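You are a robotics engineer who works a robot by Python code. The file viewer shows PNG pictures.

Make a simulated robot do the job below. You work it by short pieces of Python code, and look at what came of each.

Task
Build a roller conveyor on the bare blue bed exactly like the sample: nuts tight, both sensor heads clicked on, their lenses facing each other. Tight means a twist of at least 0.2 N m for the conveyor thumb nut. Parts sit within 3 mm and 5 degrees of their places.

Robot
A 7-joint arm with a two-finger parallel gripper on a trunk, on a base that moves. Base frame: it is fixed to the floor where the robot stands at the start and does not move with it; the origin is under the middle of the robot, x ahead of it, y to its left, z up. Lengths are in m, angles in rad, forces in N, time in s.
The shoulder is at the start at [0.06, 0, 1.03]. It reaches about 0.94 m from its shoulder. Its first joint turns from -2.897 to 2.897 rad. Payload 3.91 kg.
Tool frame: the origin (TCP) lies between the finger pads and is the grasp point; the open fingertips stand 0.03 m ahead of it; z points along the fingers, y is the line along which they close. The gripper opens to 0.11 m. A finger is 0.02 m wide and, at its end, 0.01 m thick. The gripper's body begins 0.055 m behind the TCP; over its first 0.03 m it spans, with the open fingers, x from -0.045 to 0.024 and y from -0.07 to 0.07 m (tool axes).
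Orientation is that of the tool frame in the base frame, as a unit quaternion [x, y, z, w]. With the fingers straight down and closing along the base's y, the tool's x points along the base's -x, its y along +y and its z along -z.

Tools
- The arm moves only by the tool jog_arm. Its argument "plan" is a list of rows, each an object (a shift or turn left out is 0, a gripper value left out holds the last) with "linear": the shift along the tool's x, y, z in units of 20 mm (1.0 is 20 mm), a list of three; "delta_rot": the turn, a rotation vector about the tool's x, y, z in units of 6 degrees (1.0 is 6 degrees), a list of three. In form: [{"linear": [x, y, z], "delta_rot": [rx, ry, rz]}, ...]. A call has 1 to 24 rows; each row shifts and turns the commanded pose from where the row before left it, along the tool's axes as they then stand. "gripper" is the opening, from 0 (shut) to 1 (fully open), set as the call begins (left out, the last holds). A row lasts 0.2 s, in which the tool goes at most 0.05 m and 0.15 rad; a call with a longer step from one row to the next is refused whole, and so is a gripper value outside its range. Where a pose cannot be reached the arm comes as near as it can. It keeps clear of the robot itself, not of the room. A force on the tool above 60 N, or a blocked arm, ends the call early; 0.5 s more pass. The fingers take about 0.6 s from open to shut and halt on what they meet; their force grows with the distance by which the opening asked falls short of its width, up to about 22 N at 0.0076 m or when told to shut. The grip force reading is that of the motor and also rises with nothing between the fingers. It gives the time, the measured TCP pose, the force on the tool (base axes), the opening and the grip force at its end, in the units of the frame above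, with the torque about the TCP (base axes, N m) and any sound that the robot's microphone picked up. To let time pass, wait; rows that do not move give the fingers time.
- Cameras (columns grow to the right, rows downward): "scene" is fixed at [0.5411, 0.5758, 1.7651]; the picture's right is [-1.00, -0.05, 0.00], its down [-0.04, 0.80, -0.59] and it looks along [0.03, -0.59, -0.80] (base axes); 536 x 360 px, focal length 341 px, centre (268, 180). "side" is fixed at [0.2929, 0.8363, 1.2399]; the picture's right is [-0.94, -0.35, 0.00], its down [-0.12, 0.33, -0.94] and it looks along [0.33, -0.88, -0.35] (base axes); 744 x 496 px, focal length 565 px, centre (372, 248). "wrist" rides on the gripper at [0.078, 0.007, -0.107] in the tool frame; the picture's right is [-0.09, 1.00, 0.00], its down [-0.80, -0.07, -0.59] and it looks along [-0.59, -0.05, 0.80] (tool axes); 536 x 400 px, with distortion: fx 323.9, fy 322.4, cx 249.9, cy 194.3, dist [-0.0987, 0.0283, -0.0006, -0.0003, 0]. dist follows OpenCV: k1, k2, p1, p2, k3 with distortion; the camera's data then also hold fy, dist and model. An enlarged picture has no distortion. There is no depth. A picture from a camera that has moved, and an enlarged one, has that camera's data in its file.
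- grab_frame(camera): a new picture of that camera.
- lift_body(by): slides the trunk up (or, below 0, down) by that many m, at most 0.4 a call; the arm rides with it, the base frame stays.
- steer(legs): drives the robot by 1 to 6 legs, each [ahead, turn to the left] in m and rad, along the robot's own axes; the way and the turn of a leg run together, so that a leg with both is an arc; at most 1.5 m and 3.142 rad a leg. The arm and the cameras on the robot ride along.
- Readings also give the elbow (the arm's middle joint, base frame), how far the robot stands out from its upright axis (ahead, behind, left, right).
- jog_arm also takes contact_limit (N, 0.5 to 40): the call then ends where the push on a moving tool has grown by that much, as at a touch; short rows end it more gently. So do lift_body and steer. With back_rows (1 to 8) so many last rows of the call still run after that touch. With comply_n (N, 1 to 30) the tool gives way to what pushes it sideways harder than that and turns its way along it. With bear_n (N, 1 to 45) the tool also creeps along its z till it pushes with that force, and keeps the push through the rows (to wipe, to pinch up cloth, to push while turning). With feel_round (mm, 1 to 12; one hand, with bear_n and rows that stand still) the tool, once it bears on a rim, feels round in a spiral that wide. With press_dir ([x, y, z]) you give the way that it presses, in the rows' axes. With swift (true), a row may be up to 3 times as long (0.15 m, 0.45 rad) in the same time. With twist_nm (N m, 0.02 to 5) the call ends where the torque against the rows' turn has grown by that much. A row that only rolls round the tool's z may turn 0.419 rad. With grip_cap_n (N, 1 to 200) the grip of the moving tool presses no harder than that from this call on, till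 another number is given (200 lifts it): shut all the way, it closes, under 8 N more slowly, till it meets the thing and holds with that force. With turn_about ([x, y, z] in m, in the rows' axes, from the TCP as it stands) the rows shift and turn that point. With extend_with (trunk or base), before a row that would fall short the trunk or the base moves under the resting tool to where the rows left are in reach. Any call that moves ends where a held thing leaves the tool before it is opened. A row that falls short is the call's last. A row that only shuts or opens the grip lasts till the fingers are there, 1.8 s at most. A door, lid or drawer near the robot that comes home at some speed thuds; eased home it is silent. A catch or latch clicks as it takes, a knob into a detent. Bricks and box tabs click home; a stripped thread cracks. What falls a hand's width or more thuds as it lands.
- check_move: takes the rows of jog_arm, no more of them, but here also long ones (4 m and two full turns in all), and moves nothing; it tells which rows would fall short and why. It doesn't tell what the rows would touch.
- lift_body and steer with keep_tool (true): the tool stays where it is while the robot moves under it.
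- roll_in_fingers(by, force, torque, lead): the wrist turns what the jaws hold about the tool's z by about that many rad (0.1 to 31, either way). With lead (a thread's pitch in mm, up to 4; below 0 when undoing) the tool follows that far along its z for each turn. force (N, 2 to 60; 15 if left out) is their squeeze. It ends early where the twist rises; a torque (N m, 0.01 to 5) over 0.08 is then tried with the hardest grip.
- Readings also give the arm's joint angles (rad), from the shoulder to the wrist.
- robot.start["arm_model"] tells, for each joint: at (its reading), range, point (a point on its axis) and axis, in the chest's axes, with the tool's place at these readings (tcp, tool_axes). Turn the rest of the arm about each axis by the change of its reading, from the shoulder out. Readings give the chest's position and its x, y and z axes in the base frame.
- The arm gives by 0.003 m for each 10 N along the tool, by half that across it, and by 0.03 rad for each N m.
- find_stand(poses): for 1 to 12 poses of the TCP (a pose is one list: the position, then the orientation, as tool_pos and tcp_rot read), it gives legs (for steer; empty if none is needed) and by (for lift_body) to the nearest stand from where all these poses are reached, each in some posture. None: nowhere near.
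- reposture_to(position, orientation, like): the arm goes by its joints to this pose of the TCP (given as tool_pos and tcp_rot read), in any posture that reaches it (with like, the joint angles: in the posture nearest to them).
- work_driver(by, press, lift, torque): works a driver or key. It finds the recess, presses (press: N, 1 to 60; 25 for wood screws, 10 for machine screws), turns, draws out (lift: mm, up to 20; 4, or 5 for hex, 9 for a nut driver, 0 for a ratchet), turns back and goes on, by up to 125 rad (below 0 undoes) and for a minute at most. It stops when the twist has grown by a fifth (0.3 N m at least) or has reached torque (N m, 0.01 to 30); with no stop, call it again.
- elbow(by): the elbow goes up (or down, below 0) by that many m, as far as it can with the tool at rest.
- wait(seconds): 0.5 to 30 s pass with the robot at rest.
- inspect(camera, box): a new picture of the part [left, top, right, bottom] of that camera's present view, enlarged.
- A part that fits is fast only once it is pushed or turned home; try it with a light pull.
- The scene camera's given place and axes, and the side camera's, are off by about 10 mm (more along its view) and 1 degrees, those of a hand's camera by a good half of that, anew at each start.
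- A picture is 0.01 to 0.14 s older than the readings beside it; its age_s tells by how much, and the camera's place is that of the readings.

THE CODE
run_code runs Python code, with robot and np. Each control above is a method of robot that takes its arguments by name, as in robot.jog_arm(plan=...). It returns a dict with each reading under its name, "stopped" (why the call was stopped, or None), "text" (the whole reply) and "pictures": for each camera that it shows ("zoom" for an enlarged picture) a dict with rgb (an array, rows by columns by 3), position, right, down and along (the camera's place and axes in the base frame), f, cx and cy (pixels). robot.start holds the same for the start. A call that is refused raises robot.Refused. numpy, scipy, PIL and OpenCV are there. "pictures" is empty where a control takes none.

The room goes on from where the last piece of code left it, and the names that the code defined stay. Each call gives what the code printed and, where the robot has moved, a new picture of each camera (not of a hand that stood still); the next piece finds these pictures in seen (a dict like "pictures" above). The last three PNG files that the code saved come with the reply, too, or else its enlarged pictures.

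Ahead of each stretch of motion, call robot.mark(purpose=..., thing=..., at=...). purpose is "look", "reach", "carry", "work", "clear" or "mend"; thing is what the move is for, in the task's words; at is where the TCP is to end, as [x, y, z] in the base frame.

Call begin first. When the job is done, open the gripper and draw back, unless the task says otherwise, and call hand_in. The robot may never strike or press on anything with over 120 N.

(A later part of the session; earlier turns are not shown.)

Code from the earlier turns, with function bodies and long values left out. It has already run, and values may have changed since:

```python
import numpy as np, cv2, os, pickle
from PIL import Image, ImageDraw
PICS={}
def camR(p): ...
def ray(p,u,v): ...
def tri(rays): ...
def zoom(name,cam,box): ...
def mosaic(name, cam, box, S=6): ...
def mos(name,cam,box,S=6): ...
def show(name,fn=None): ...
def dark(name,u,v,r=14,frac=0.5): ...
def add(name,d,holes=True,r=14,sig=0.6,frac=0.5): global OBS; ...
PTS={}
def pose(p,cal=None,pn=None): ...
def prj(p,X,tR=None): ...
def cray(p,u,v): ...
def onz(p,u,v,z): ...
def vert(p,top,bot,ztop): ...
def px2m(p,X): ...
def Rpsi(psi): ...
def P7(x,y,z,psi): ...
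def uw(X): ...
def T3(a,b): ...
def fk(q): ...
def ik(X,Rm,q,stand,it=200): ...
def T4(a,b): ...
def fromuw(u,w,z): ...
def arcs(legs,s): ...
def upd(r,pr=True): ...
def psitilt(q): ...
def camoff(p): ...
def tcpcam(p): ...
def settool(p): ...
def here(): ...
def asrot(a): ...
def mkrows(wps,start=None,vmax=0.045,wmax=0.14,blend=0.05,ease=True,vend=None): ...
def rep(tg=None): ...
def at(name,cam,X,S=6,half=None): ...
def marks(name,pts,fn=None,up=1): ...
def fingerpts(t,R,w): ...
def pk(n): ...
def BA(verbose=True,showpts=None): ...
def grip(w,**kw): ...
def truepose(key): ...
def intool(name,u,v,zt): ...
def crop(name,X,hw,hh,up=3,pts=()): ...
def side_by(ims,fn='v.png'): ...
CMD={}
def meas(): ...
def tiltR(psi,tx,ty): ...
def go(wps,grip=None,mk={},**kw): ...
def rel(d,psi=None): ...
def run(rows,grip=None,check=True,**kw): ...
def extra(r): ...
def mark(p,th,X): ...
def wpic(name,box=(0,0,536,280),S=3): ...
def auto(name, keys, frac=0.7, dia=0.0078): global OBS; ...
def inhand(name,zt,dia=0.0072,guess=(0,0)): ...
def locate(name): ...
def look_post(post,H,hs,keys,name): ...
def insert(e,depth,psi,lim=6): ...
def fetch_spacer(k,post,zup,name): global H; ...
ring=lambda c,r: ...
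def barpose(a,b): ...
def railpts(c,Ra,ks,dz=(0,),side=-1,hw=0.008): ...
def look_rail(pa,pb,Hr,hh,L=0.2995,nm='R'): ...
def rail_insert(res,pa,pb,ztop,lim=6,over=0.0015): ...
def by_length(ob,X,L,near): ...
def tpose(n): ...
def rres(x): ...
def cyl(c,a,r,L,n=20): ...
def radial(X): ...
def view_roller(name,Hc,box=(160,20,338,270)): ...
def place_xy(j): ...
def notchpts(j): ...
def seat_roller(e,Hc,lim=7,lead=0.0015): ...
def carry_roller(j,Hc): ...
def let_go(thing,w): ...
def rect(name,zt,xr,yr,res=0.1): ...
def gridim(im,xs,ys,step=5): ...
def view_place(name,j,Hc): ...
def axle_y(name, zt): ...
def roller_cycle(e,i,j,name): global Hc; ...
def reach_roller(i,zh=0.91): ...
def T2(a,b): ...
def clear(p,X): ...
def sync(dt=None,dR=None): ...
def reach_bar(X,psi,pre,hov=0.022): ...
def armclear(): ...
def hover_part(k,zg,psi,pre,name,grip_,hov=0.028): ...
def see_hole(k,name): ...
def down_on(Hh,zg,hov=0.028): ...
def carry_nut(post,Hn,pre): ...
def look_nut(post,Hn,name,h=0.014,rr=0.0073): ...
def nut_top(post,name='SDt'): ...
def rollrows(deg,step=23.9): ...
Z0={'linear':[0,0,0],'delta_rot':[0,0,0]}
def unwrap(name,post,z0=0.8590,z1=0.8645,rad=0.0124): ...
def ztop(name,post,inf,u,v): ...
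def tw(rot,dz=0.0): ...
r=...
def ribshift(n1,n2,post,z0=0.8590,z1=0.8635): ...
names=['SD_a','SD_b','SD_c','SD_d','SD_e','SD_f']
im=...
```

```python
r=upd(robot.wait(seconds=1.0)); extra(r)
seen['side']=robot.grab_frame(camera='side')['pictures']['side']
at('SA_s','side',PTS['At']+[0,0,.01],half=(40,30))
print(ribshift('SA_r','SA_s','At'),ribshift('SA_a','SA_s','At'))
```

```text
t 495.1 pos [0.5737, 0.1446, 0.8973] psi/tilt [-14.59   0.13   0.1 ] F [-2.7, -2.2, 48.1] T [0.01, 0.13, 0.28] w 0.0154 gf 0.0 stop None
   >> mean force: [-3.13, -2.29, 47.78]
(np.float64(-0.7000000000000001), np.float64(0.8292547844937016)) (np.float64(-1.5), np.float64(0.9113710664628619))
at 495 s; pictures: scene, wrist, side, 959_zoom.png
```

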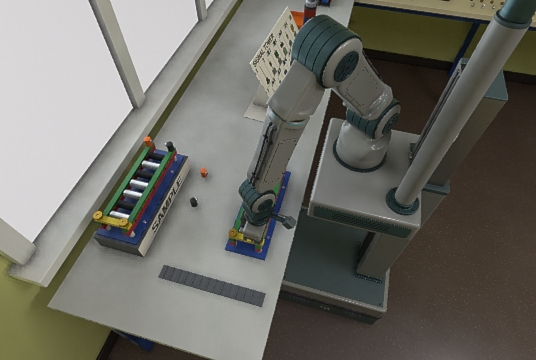

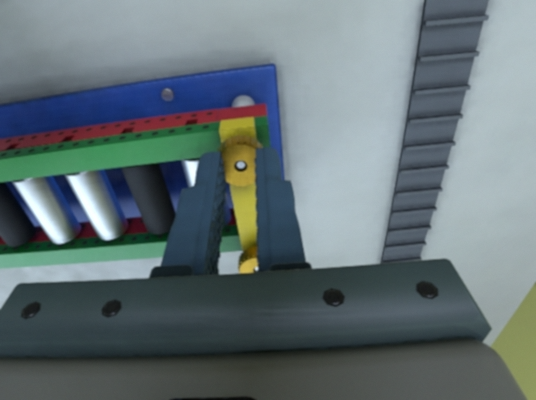

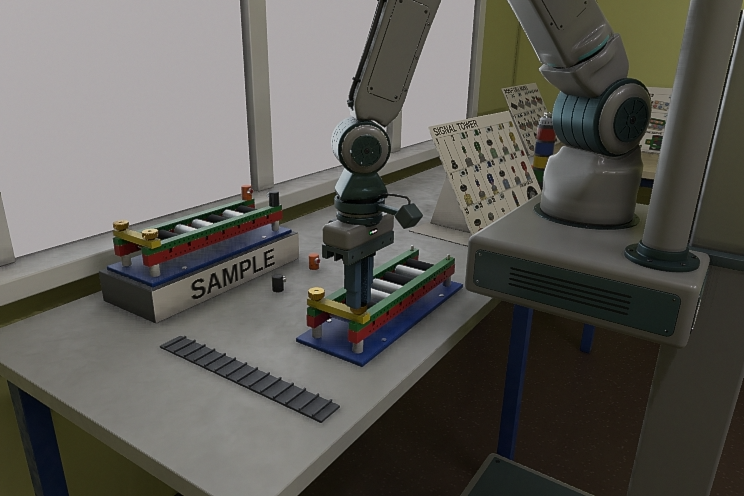

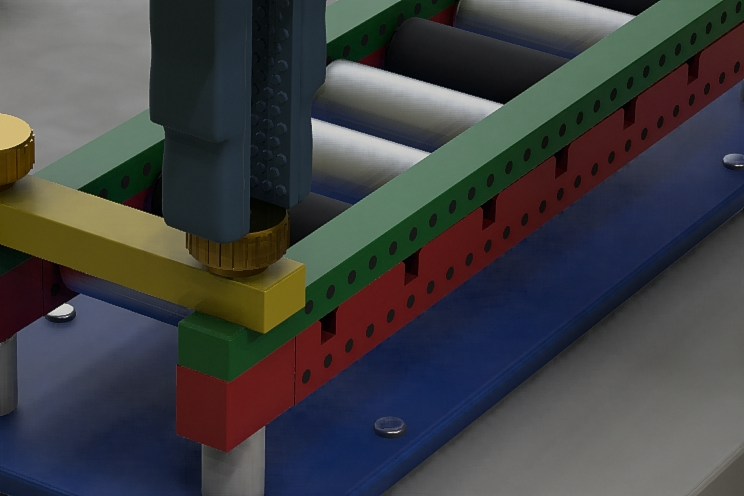

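```python
Xo=T2((711,664),(1523,510)); Xb=T2((649,841),(1305,635)); Lo=T2((733,680),(1549,548))
print(Xo,Xb,Lo,uw(Xo),uw(Xb))
at('SCo','scene',Xo-[0,0,.015],half=(20,20)); at('SDo','side',Xo-[0,0,.015],half=(20,20))
at('SCb','scene',Xb-[0,0,.015],half=(20,20)); at('SDb','side',Xb-[0,0,.015],half=(20,20))
ims=[]
for n,X in [('SCo',Xo),('SDo',Xo),('SCb',Xb),('SDb',Xb)]:
    hw=60 if n[1]=='C' else 90
    a,inf=crop(n,X-[0,0,.015],hw,hw,6 if n[1]=='C' else 4,[X]); print(n,inf); ims.append(a)
W=Image.new('RGB',(1440,1440))
for i,a in enumerate(ims): W.paste(a,((i%2)*720,(i//2)*720))
W.save('v.png')
```

```text
[ 0.7886 -0.1388  0.8097] [ 0.8037 -0.0143  0.8098] [ 0.777  -0.1357  0.7985] [0.7997 0.0408 0.8097] [0.7866 0.1655 0.8098]
SCo (61, 61, 6)
SDo (30, 30, 4)
SCb (60, 57, 6)
SDb (29, 32, 4)
at 495 s; pictures: v.png
```

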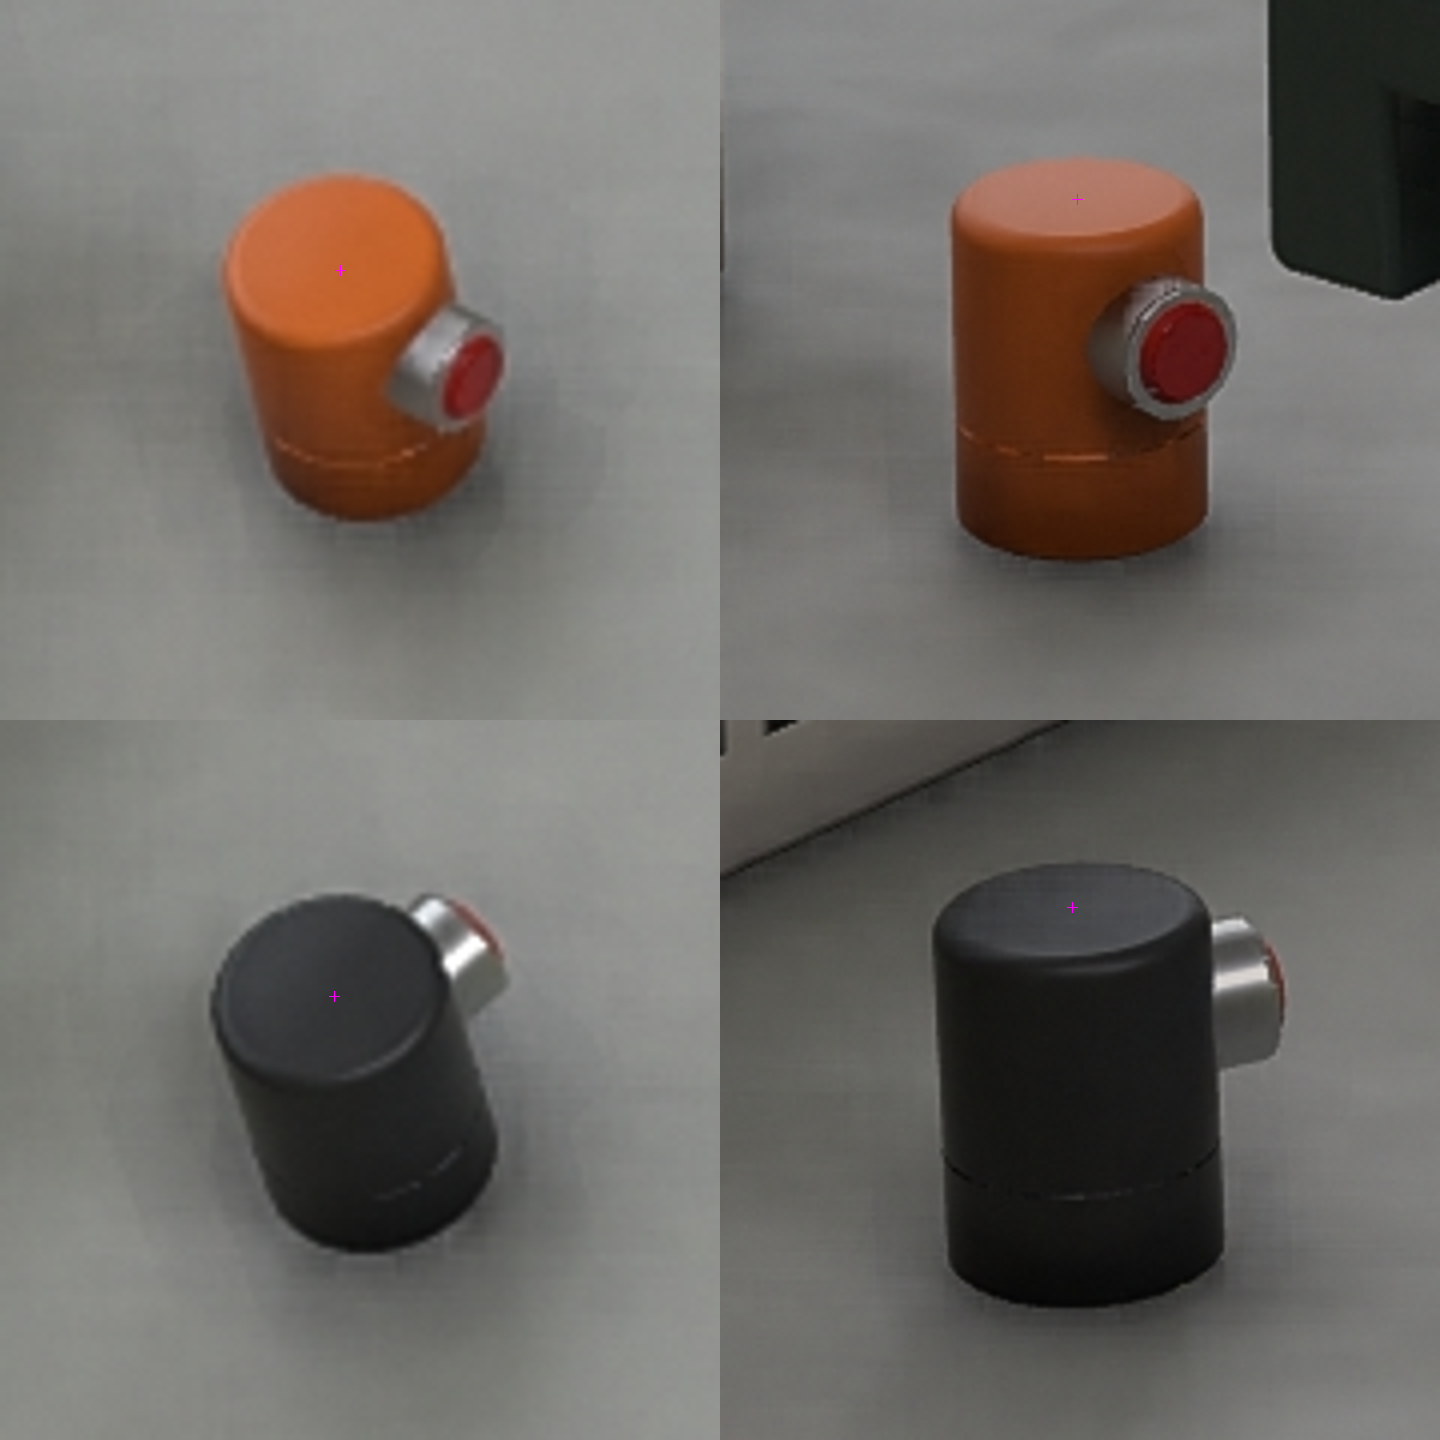

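```python
Lo,e=tri([cray('SCo',61+472.5/6,61+375.5/6),cray('SDo',30+(1185.5-720)/4,30+351.5/4)]); print(Lo,e,Lo-Xo,np.degrees(np.arctan2(*(Lo-Xo)[[1,0]])),np.linalg.norm((Lo-Xo)[:2]))
def sens_model(base,az,R=np.eye(3),rad=0.010,H=0.030,hl=0.019,rb=0.005,Lb=0.0145,rl=0.0037,Ll=0.0153):
    a=np.radians(az); d=np.array([np.cos(a),np.sin(a),0]); s=np.array([-d[1],d[0],0]); z=np.array([0,0,1.]); th=np.linspace(0,2*np.pi,37)
    C=lambda c,r,e1,e2:[base+R@(c+r*(np.cos(t)*e1+np.sin(t)*e2)) for t in th]
    return [C(z*0.0015,rad,d,s),C(z*(H-0.0015),rad,d,s),C(z*H,rad-0.0015,d,s),C(z*hl+d*Lb,rb,s,z),C(z*hl+d*Ll,rl,s,z),C(z*0.008,rad,d,s)]
def overlay(name,X,hw,up,curves,hh=None):
    hh=hh or hw
    a,(x0,y0,up)=crop(name,X,hw,hh,up); d=ImageDraw.Draw(a)
    for c in curves:
        P=(prj(PICS[name],np.array(c))-[x0,y0])*up-0.5; d.line([tuple(p) for p in P],fill=(0,255,255),width=1)
    return a
def grid4(ims,s=720):
    W=Image.new('RGB',(2*s,s*((len(ims)+1)//2)))
    for i,a in enumerate(ims): W.paste(a,((i%2)*s,(i//2)*s))
    W.save('v.png')
azo=np.degrees(np.arctan2(*(Lo-Xo)[[1,0]])); azb=-130
ims=[]
for n,X,az in [('SCo',Xo,azo),('SDo',Xo,azo),('SCb',Xb,azb),('SDb',Xb,azb)]:
    ims.append(overlay(n,X-[0,0,.015],60 if n[1]=='C' else 90,6 if n[1]=='C' else 4,sens_model(np.array([X[0],X[1],0.7797]),az,Ll=np.linalg.norm((Lo-Xo)[:2]),Lb=np.linalg.norm((Lo-Xo)[:2])-0.0008,hl=Lo[2]-0.7797)))
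grid4(ims)
```

```text
[ 0.7765 -0.1345  0.799 ] [np.float64(2.224877358256999e-05), np.float64(2.2248773582907314e-05)] [-0.0122  0.0043 -0.0107] 160.69479595221617 0.012892426943800281
at 495 s; pictures: v.png
```

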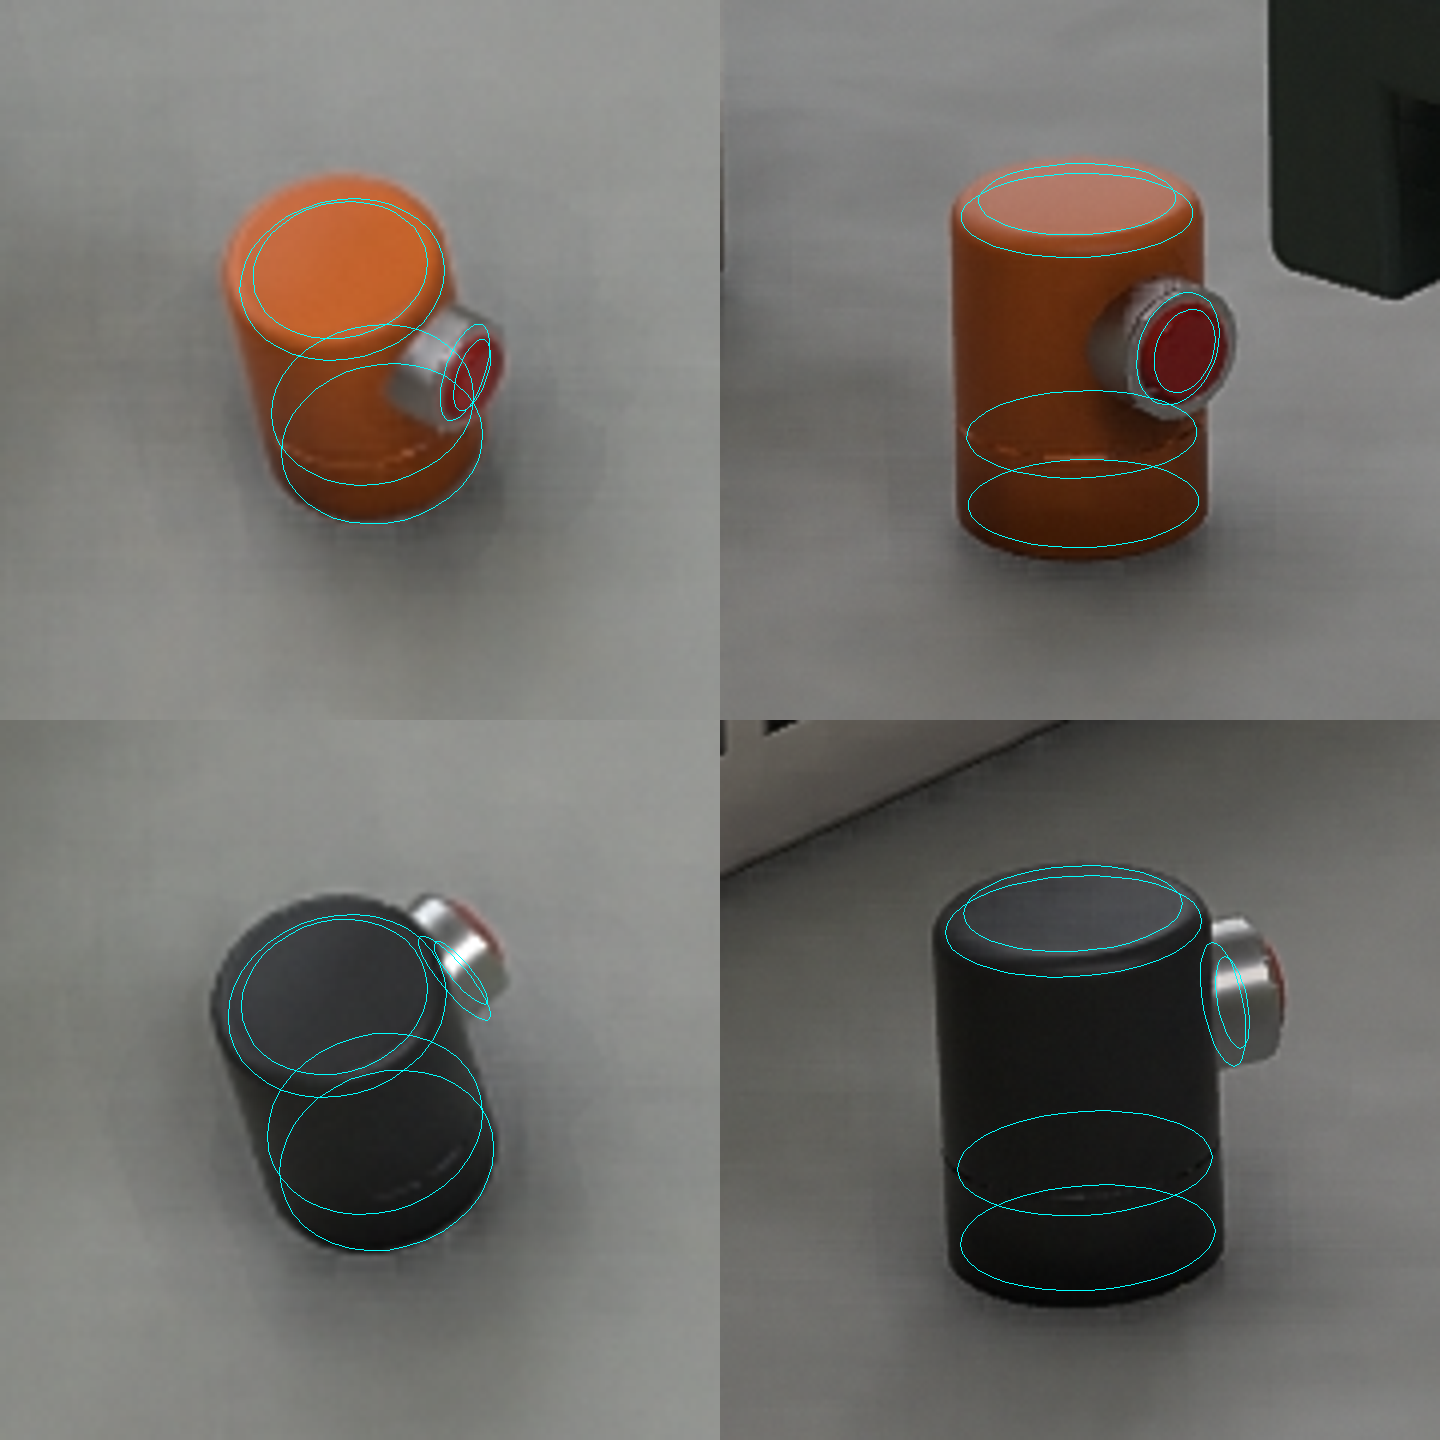

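```python
from scipy.optimize import least_squares
from scipy.spatial import ConvexHull
ORG={'SCo':(61,61,6,0,0),'SDo':(30,30,4,720,0),'SCb':(60,57,6,0,720),'SDb':(29,32,4,720,720)}
def P_(n,pts):
    x0,y0,up,ox,oy=ORG[n]; return (np.array(pts,float)-[ox,oy]+0.5)/up+[x0,y0]
obs={ # name: body silhouette, barrel face rim, red lens rim (front)
'SCo':dict(body=[(340,174),(222,268),(245,370),(268,465),(365,520),(487,430),(445,240),(270,197),(420,205),(450,488),(290,495)],rim=[(503,350),(455,431),(490,318),(494,395)],red=[(502,360),(462,417),(484,338)]),
'SDo':dict(body=[(1078,158),(950,220),(953,350),(956,500),(1082,560),(1208,490),(1204,225),(990,176),(1165,173),(1000,548),(1165,545)],rim=[(1237,345),(1128,355),(1186,283),(1175,419)],red=[(1228,347),(1186,303),(1181,402)]),
'SCb':dict(body=[(340,894),(211,1000),(240,1100),(272,1190),(365,1252),(498,1150),(475,1060),(250,925),(460,1218),(300,1230)],rim=[(440,895),(508,982)],red=[(456,900),(502,950),(484,919)]),
'SDb':dict(body=[(1078,862),(933,935),(940,1100),(947,1250),(1080,1307),(1224,1240),(1218,1110),(980,882),(1170,877),(990,1293),(1185,1285)],rim=[(1243,918),(1268,1059)],red=[(1286,1005),(1271,948),(1281,975)]),
}
def dist_poly(P,Q):
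    A=Q; B=np.roll(Q,-1,0); d=B-A; t=np.clip(((P[:,None]-A)*d).sum(-1)/np.maximum((d*d).sum(-1),1e-12),0,1); v=P[:,None]-(A+t[...,None]*d); n=np.linalg.norm(v,axis=-1); k=n.argmin(1); i=np.arange(len(P))
    cr=d[k,0]*v[i,k,1]-d[k,1]*v[i,k,0]; return n[i,k]*np.sign(cr)
def body_pts(base,rad,H,R=np.eye(3),fil=0.002):
    th=np.linspace(0,2*np.pi,73)[:-1]; out=[]
    for a in np.linspace(0,np.pi/2,5):
        for z,r in [(H-fil+fil*np.sin(a),rad-fil+fil*np.cos(a)),(0.001-0.001*np.sin(a),rad-0.001+0.001*np.cos(a))]:
            out.append(np.stack([r*np.cos(th),r*np.sin(th),0*th+z],-1))
    return base+np.concatenate(out)@R.T
def circ(base,az,hl,L,r,R=np.eye(3)):
    a=np.radians(az); d=np.array([np.cos(a),np.sin(a),0]); s=np.array([-d[1],d[0],0]); z=np.array([0,0,1.]); th=np.linspace(0,2*np.pi,73)[:-1]
    return base+(z*hl+d*L+r*(np.cos(th)[:,None]*s+np.sin(th)[:,None]*z))@R.T
def hull(n,P):
    q=prj(PICS[n],P); return q[ConvexHull(q).vertices]
def res(x):
    out=[]; rad,H,hl,Lb,rb,Ll,rl=x[8:15]/1000
    for n,o in obs.items():
        k=0 if n[2]=='o' else 4; base=x[k:k+3]/1000; az=x[k+3]
        out.append(dist_poly(P_(n,o['body']),hull(n,body_pts(base,rad,H))))
        out.append(dist_poly(P_(n,o['rim']),hull(n,circ(base,az,hl,Lb,rb))))
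        out.append(dist_poly(P_(n,o['red']),hull(n,circ(base,az,hl,Ll,rl))))
    return np.concatenate(out)
x0=np.array([788.6,-138.8,779.7,152,803.7,-14.3,779.7,-130,11,30,20,16,6,17,4.5])
s=least_squares(res,x0,loss='soft_l1',f_scale=0.5); xs=s.x; print(xs.round(2),np.sqrt(np.mean(s.fun**2)))
print(np.sqrt(np.diag(np.linalg.inv(s.jac.T@s.jac)))*0.35)
SG=dict(zip(['rad','H','hl','Lb','rb','Ll','rl'],xs[8:15]/1000))
def sens_curves(n,base,az,R=np.eye(3)):
    P=body_pts(base,SG['rad'],SG['H'],R); q=prj(PICS[n],P); v=ConvexHull(q).vertices; v=np.append(v,v[0])
    c1=circ(base,az,SG['hl'],SG['Lb'],SG['rb'],R); c2=circ(base,az,SG['hl'],SG['Ll'],SG['rl'],R)
    return [P[v],np.vstack([c1,c1[:1]]),np.vstack([c2,c2[:1]])]
ims=[]
for n,X,k in [('SCo',Xo,0),('SDo',Xo,0),('SCb',Xb,4),('SDb',Xb,4)]:
    ims.append(overlay(n,X-[0,0,.015],60 if n[1]=='C' else 90,6 if n[1]=='C' else 4,sens_curves(n,xs[k:k+3]/1000,xs[k+3])))
grid4(ims)
```

```text
[ 790.03 -141.33  778.86  153.1   804.94  -16.2   778.77 -128.71   10.94   29.89   20.17   14.88    6.02   15.82    4.47] 0.3466304106212964
[0.0822 0.1554 0.1092 0.4896 0.1011 0.1609 0.1194 1.3721 0.0379 0.0943 0.109  0.1208 0.0801 0.0924 0.1046]
at 495 s; pictures: v.png
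```

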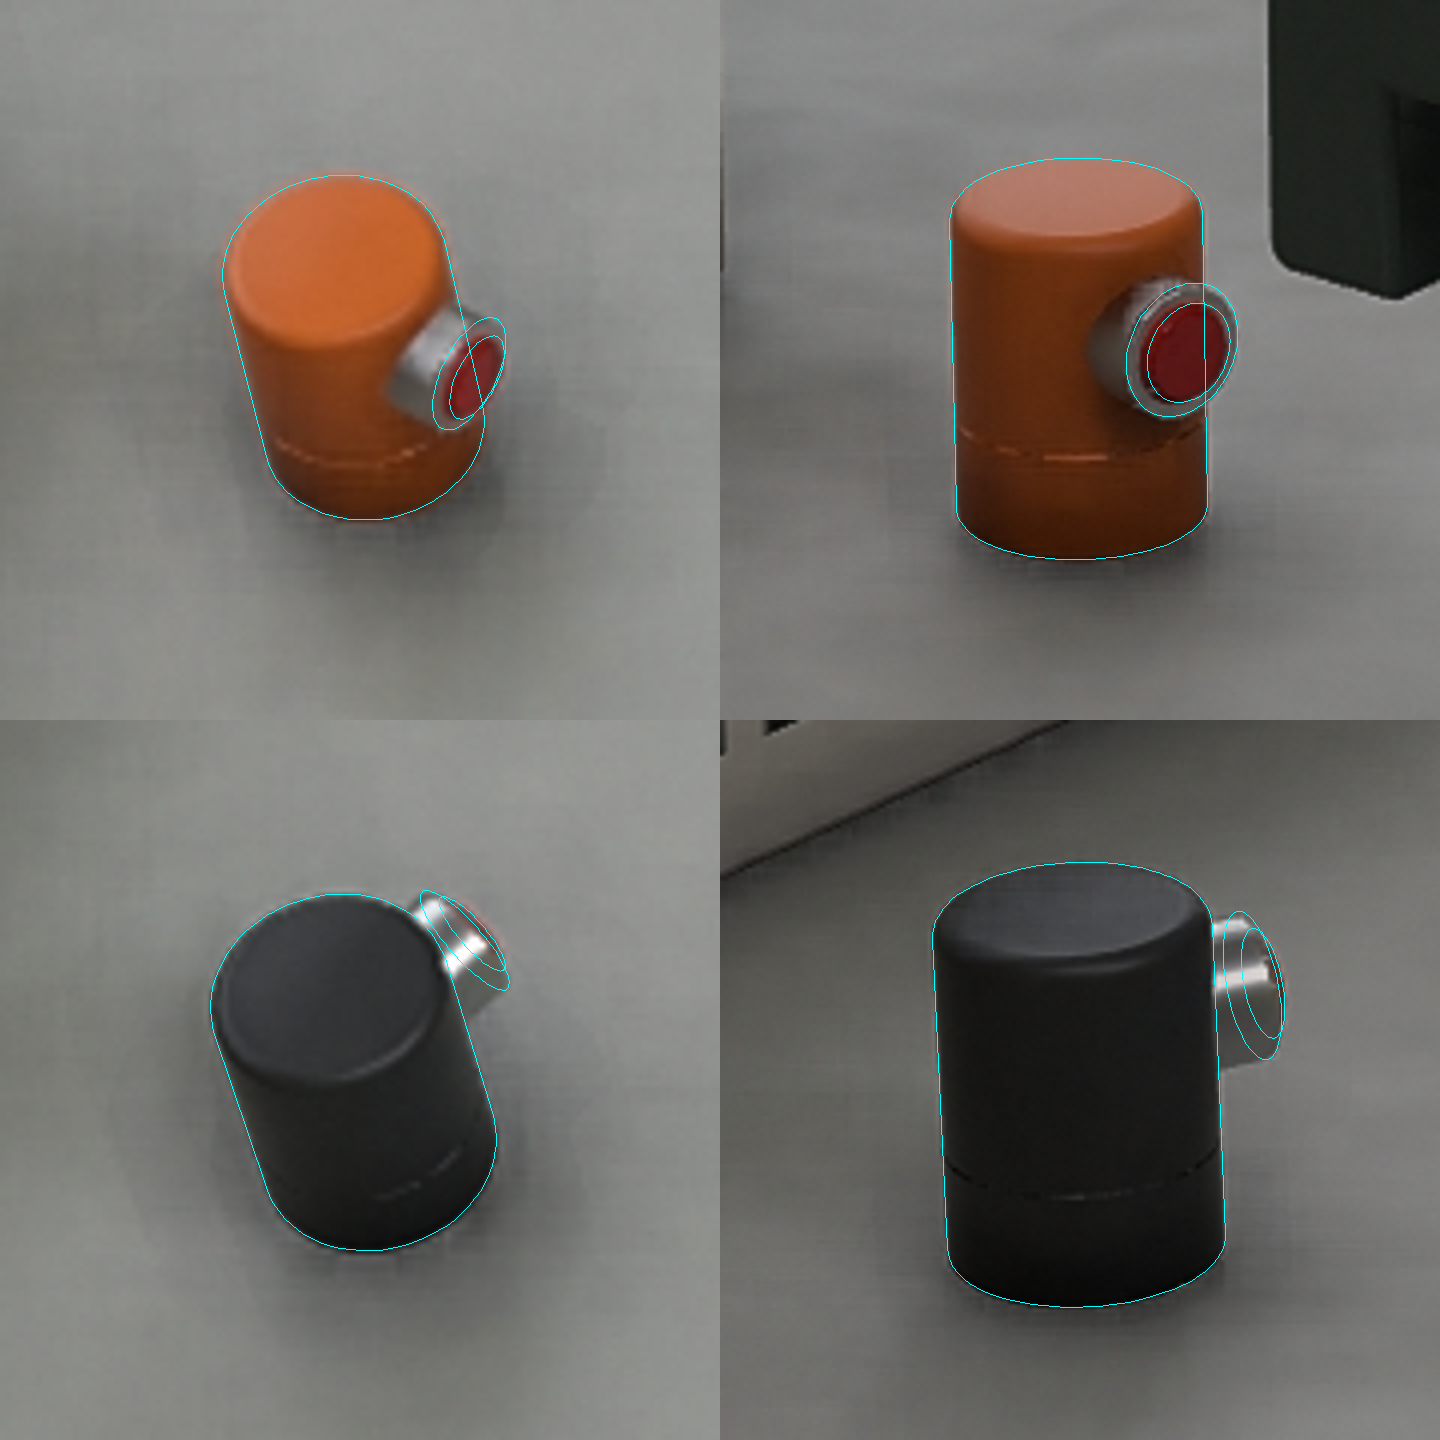

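```python
mos('SMs','side',(232,172,296,222),S=6); mos('SMc','scene',(135,128,185,165),S=6)
a=Image.fromarray(PICS['SMs']['rgb']); b=Image.fromarray(PICS['SMc']['rgb'])
print(a.size,b.size)
side_by([a.resize((a.width*2,a.height*2),Image.BICUBIC),b.resize((b.width*3,b.height*3),Image.BICUBIC)])
```

```text
(743, 495) (536, 359)
at 495 s; pictures: none, as the robot has not moved
```

```python
W=Image.new('RGB',(743+536,495)); W.paste(a,(0,0)); W.paste(b,(743,0)); W.save('sample.png')
```

```text
at 495 s; pictures: sample.png
```

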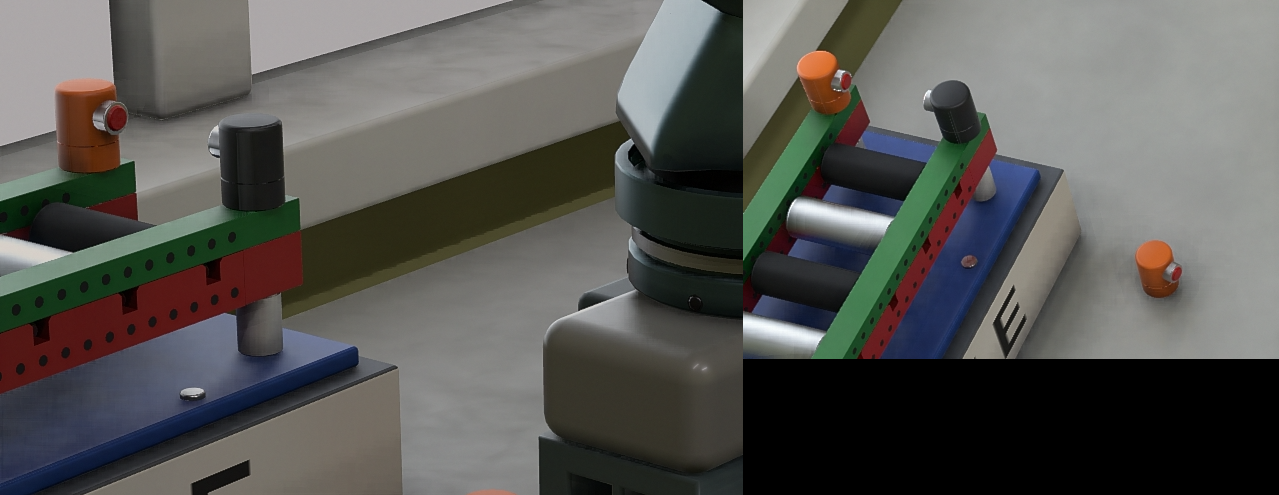

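```python
So=np.array([0.7895,-0.1403,0.7797]); Sb=np.array([0.8044,-0.0152,0.7797])
mark('clear','thumb nut',[0.574,0.145,0.935])
r=upd(robot.jog_arm(plan=[{'linear':[0,0,-d/0.02],'delta_rot':[0,0,0]} for d in (0.012,0.02,0.022)])); extra(r); sync()
mark('reach','orange sensor head',So+[0,0,0.040])
mid=fromuw(0.76,0.07,0.945)
r=go([(mid,-25,0.06),(So+[0,0,0.085],-27)],grip=0.042)
q=wpic('WO1',box=(150,40,350,240),S=4)
qb=at('WO1b','wrist',Sb+[0,0,.015],S=5)
side_by([overlay('WO1',So+[0,0,.015],180,2,sens_curves('WO1',So,153.1)),overlay('WO1b',Sb+[0,0,.015],150,2,sens_curves('WO1b',Sb,-128.7))])
```

```text
t 496.2 pos [0.5734, 0.146, 0.9339] psi/tilt [-15.29  -0.13  -0.1 ] F [0.8, -0.4, 0.1] T [0.0, 0.0, 0.01] w 0.0155 gf 0.0 stop None
sync [0.5743 0.1449 0.9326] [-15.29  -0.13  -0.13]
t 498.8 pos [0.7896, -0.1415, 0.8647] psi/tilt [-27.07  -0.22  -0.42] F [0.2, 0.2, 0.5] T [0.0, 0.02, 0.02] w 0.0424 gf 0.1 stop None
   meas [ 0.7884 -0.1412  0.8645] [-27.13  -0.15  -0.35] cmd [ 0.7895 -0.1403  0.8647] [-27.   0.   0.] err [-1.1 -0.9 -0.2] q [-0.267, 0.838, -0.11, 1.798, 0.155, 0.517, 0.297] trunk 0.034
at 499 s; pictures: scene, wrist, side, v.png
```

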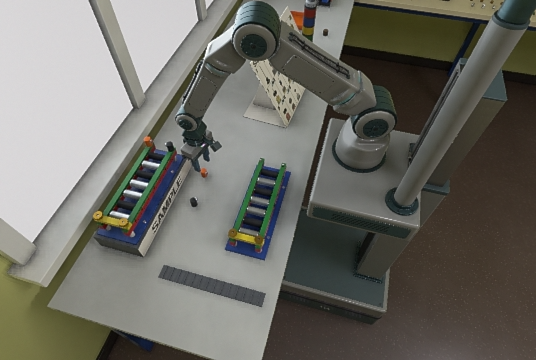

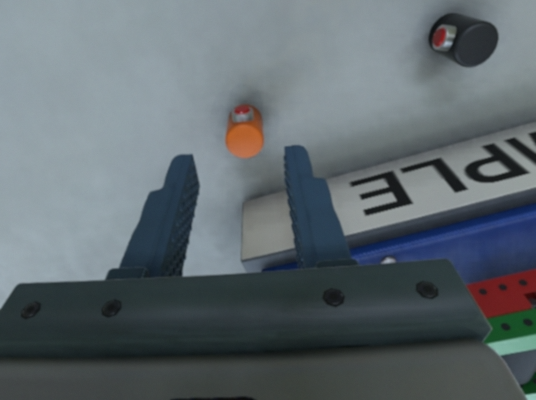

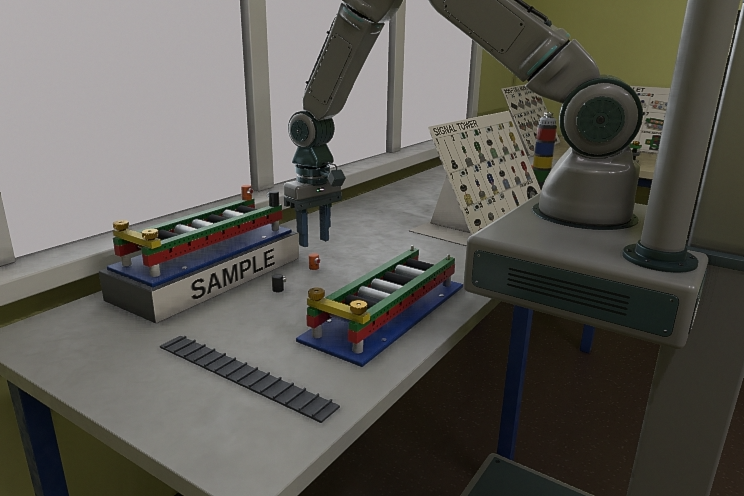

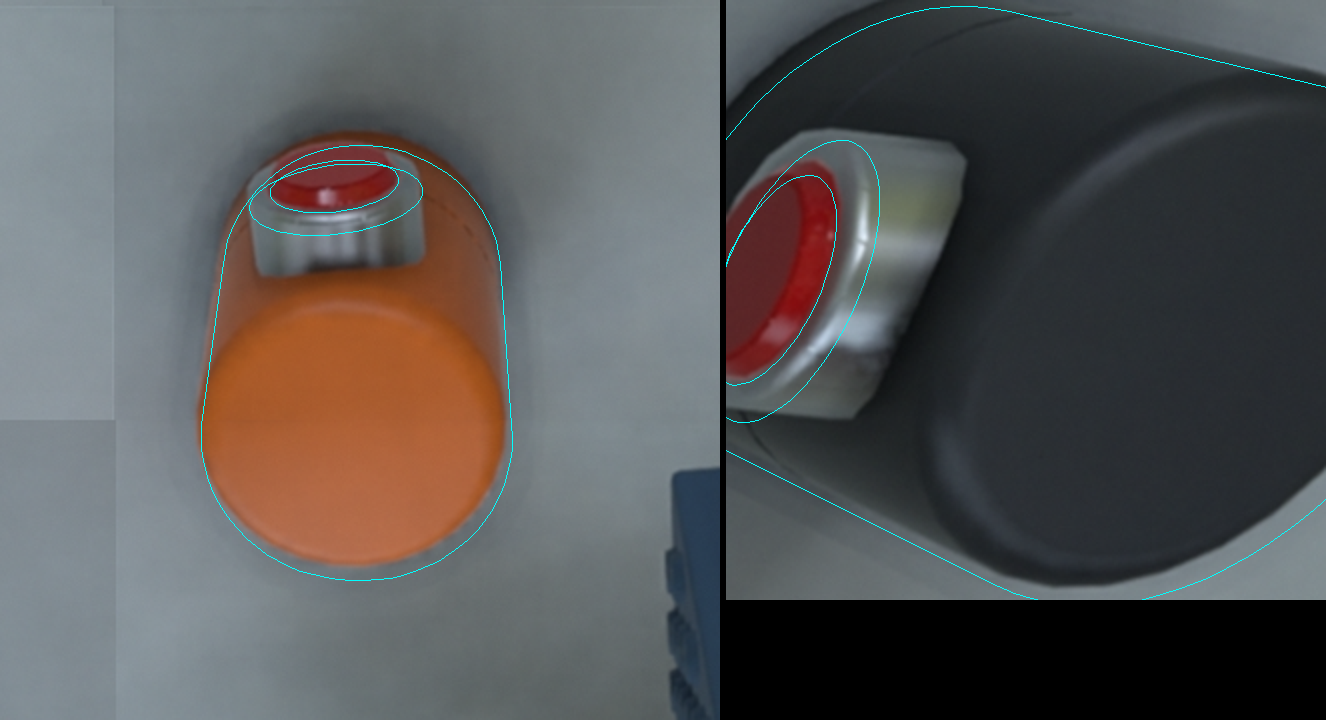

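```python
a,i1=crop('WO1',So+[0,0,.015],180,180,2); b,i2=crop('WO1b',Sb+[0,0,.015],260,200,2); print(i1,i2); side_by([a,b])
```

```text
(223, 210, 2) (48, 36, 2)
at 499 s; pictures: v.png
```

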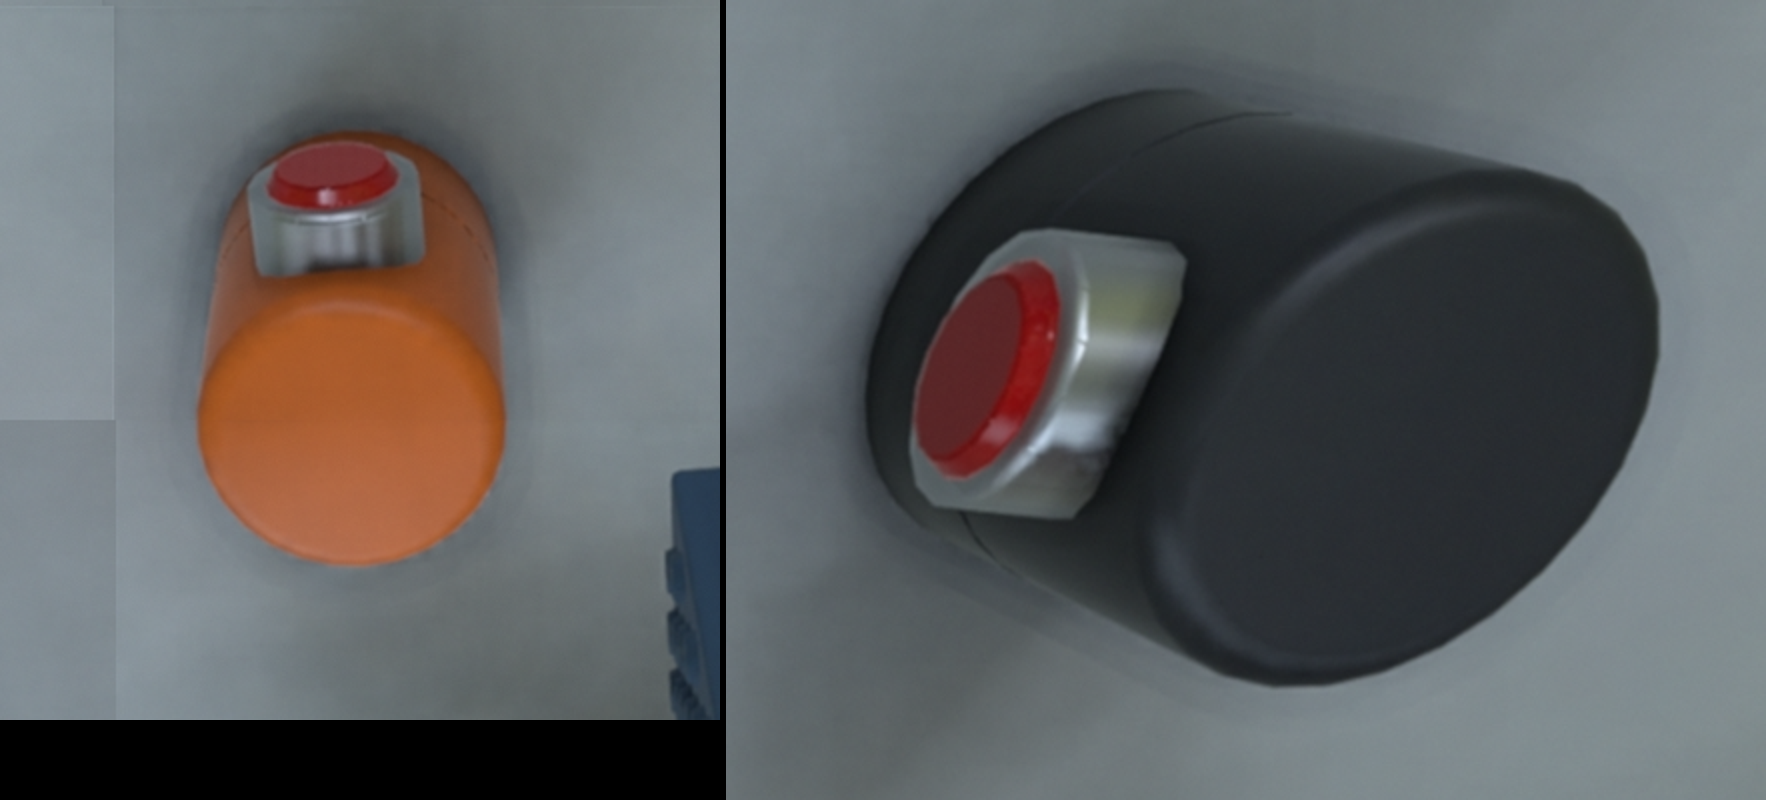

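```python
SG.update(rad=0.011,H=0.030,hl=0.020,Lb=0.015,rb=0.006,Ll=0.016,rl=0.0045)
def red_pts(base,az,R=np.eye(3)):
    return np.vstack([circ(base,az,SG['hl'],SG['Lb'],SG['rl'],R),circ(base,az,SG['hl'],SG['Ll']-0.0003,SG['rl'],R),circ(base,az,SG['hl'],SG['Ll'],SG['rl']-0.0004,R)])
def barrel_pts(base,az,R=np.eye(3)):
    return np.vstack([circ(base,az,SG['hl'],0.005,SG['rb'],R),circ(base,az,SG['hl'],SG['Lb']-0.0004,SG['rb'],R)])
def red_edge(name,X,rad=130):
    p=PICS[name]; u,v=prj(p,X); im=p['rgb'].astype(float); hsv=cv2.cvtColor(p['rgb'],cv2.COLOR_RGB2HSV).astype(int)
    m=((hsv[...,0]>165)|(hsv[...,0]<4))&(hsv[...,1]>95)&(hsv[...,2]>35)
    yy,xx=np.mgrid[:m.shape[0],:m.shape[1]]; m&=(xx-u)**2+(yy-v)**2<rad**2
    m=cv2.morphologyEx(m.astype(np.uint8),cv2.MORPH_OPEN,np.ones((3,3),np.uint8))
    n,lab,st,_=cv2.connectedComponentsWithStats(m); k=1+np.argmax(st[1:,4]); 
    big=cv2.resize((lab==k).astype(np.uint8),None,fx=4,fy=4,interpolation=cv2.INTER_NEAREST)
    c=cv2.findContours(big,cv2.RETR_EXTERNAL,cv2.CHAIN_APPROX_NONE)[0][0][:,0]; c=(c+0.5)/4
    h=c[ConvexHull(c).vertices]; h=np.vstack([h,h[:1]]); s=np.r_[0,np.cumsum(np.linalg.norm(np.diff(h,axis=0),axis=1))]; t=np.linspace(0,s[-1],17)[:-1]
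    return np.stack([np.interp(t,s,h[:,0]),np.interp(t,s,h[:,1])],1)
def fit_sens(name,body,barrel,red,base0,az0,freez=False):
    def f(x):
        b=np.array([x[0]/1000,x[1]/1000,x[3]/1000 if freez else base0[2]]); o=[dist_poly(body,hull(name,body_pts(b,SG['rad'],SG['H'])))]
        if barrel is not None: o.append(dist_poly(barrel,hull(name,barrel_pts(b,x[2]))))
        if red is not None: o.append(dist_poly(red,hull(name,red_pts(b,x[2]))))
        return np.concatenate(o)
    x0=[base0[0]*1000,base0[1]*1000,az0]+([base0[2]*1000] if freez else [])
    s=least_squares(f,x0,loss='soft_l1',f_scale=1.0); print(name,s.x.round(2),'rms',np.sqrt(np.mean(s.fun**2)).round(2)); return s.x
ORG['WO1']=(223,210,2,0,0); ORG['WO1b']=(48,36,2,726,0)
bo=P_('WO1',[(355,131),(222,240),(207,340),(197,420),(240,518),(358,567),(470,518),(506,420),(501,330),(495,240),(450,169),(290,148)]); ba=P_('WO1',[(250,205),(256,260),(421,190),(424,245)])
bb=P_('WO1b',[(1165,89),(1000,158),(900,277),(866,395),(900,507),(1080,608),(1295,687),(1460,635),(1600,503),(1659,325),(1600,200),(1400,139)]); bba=P_('WO1b',[(1070,230),(1150,239),(960,509),(1050,516)])
for fz in (False,True):
    xo=fit_sens('WO1',bo,ba,red_edge('WO1',circ(So,153,0.02,0.016,0)[0]),So,153,fz)
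    xb=fit_sens('WO1b',bb,bba,red_edge('WO1b',circ(Sb,-129,0.02,0.016,0)[0]),Sb,-129,fz)
    if not fz: xo0,xb0=xo,xb
So1=np.array([xo0[0]/1000,xo0[1]/1000,0.7797]); Sb1=np.array([xb0[0]/1000,xb0[1]/1000,0.7797])
side_by([overlay('WO1',So+[0,0,.015],180,2,sens_curves('WO1',So1,xo0[2])),overlay('WO1b',Sb+[0,0,.015],260,2,sens_curves('WO1b',Sb1,xb0[2]),200)])
t,R=here(); print('here',t,psitilt(R.as_quat()),'top in tool',R.inv().apply(So1+[0,0,.03]-t)*1000)
```

```text
WO1 [ 788.41 -140.02  152.42] rms 1.18
WO1b [ 803.44  -15.46 -128.27] rms 1.8
WO1 [ 789.05 -140.45  152.51  777.92] rms 1.01
WO1b [ 804.26  -14.72 -128.21  777.75] rms 1.24
here [ 0.7874 -0.1409  0.865 ] [-27.16  -0.11  -0.31] top in tool [-0.4591  1.5648 55.289 ]
at 499 s; pictures: v.png
```

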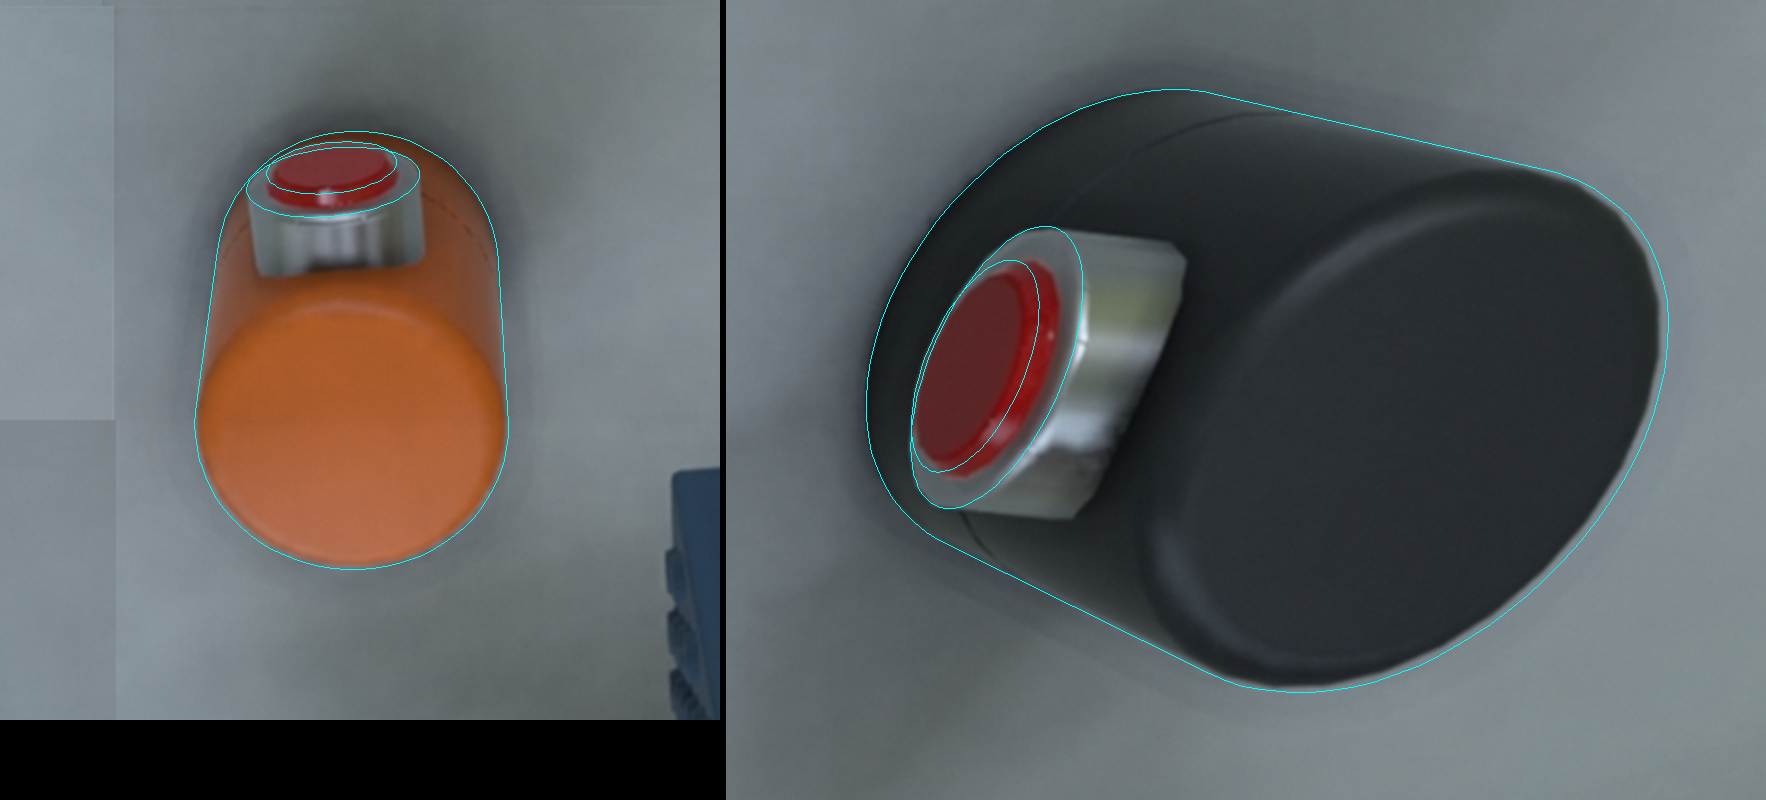

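```python
tgt=CMD['t']+CMD['R'].apply([0,0.0008,0]); tgt[2]=0.8197
r=go([(tgt,-27.4)],mk=dict(vmax=0.025))
q=wpic('WO2',box=(170,70,330,230),S=4)
t,R=here(); print('top in tool',R.inv().apply(So1+[0,0,.03]-t)*1000)
A,xs_,ys_=rect('WO2',t[2]-0.8097,(22,-15),(-25,25),res=0.06)
side_by([overlay('WO2',So+[0,0,.015],260,1,sens_curves('WO2',So1,xo0[2])),gridim(A,xs_,ys_,2)])
```

```text
t 500.0 pos [0.7905, -0.1411, 0.8211] psi/tilt [-27.07  -0.22  -0.42] F [-0.2, 0.3, 1.1] T [0.01, 0.02, -0.03] w 0.0424 gf 0.0 stop None
   meas [ 0.7904 -0.141   0.8213] [-27.18  -0.17  -0.32] cmd [ 0.7899 -0.1396  0.8197] [-27.4   0.    0. ] err [ 0.5 -1.4  1.6] q [-0.257, 0.935, -0.096, 1.766, 0.164, 0.447, 0.291] trunk 0.034
top in tool [ 1.7937 -0.0773 12.3252]
at 500 s; pictures: scene, wrist, side, v.png
```

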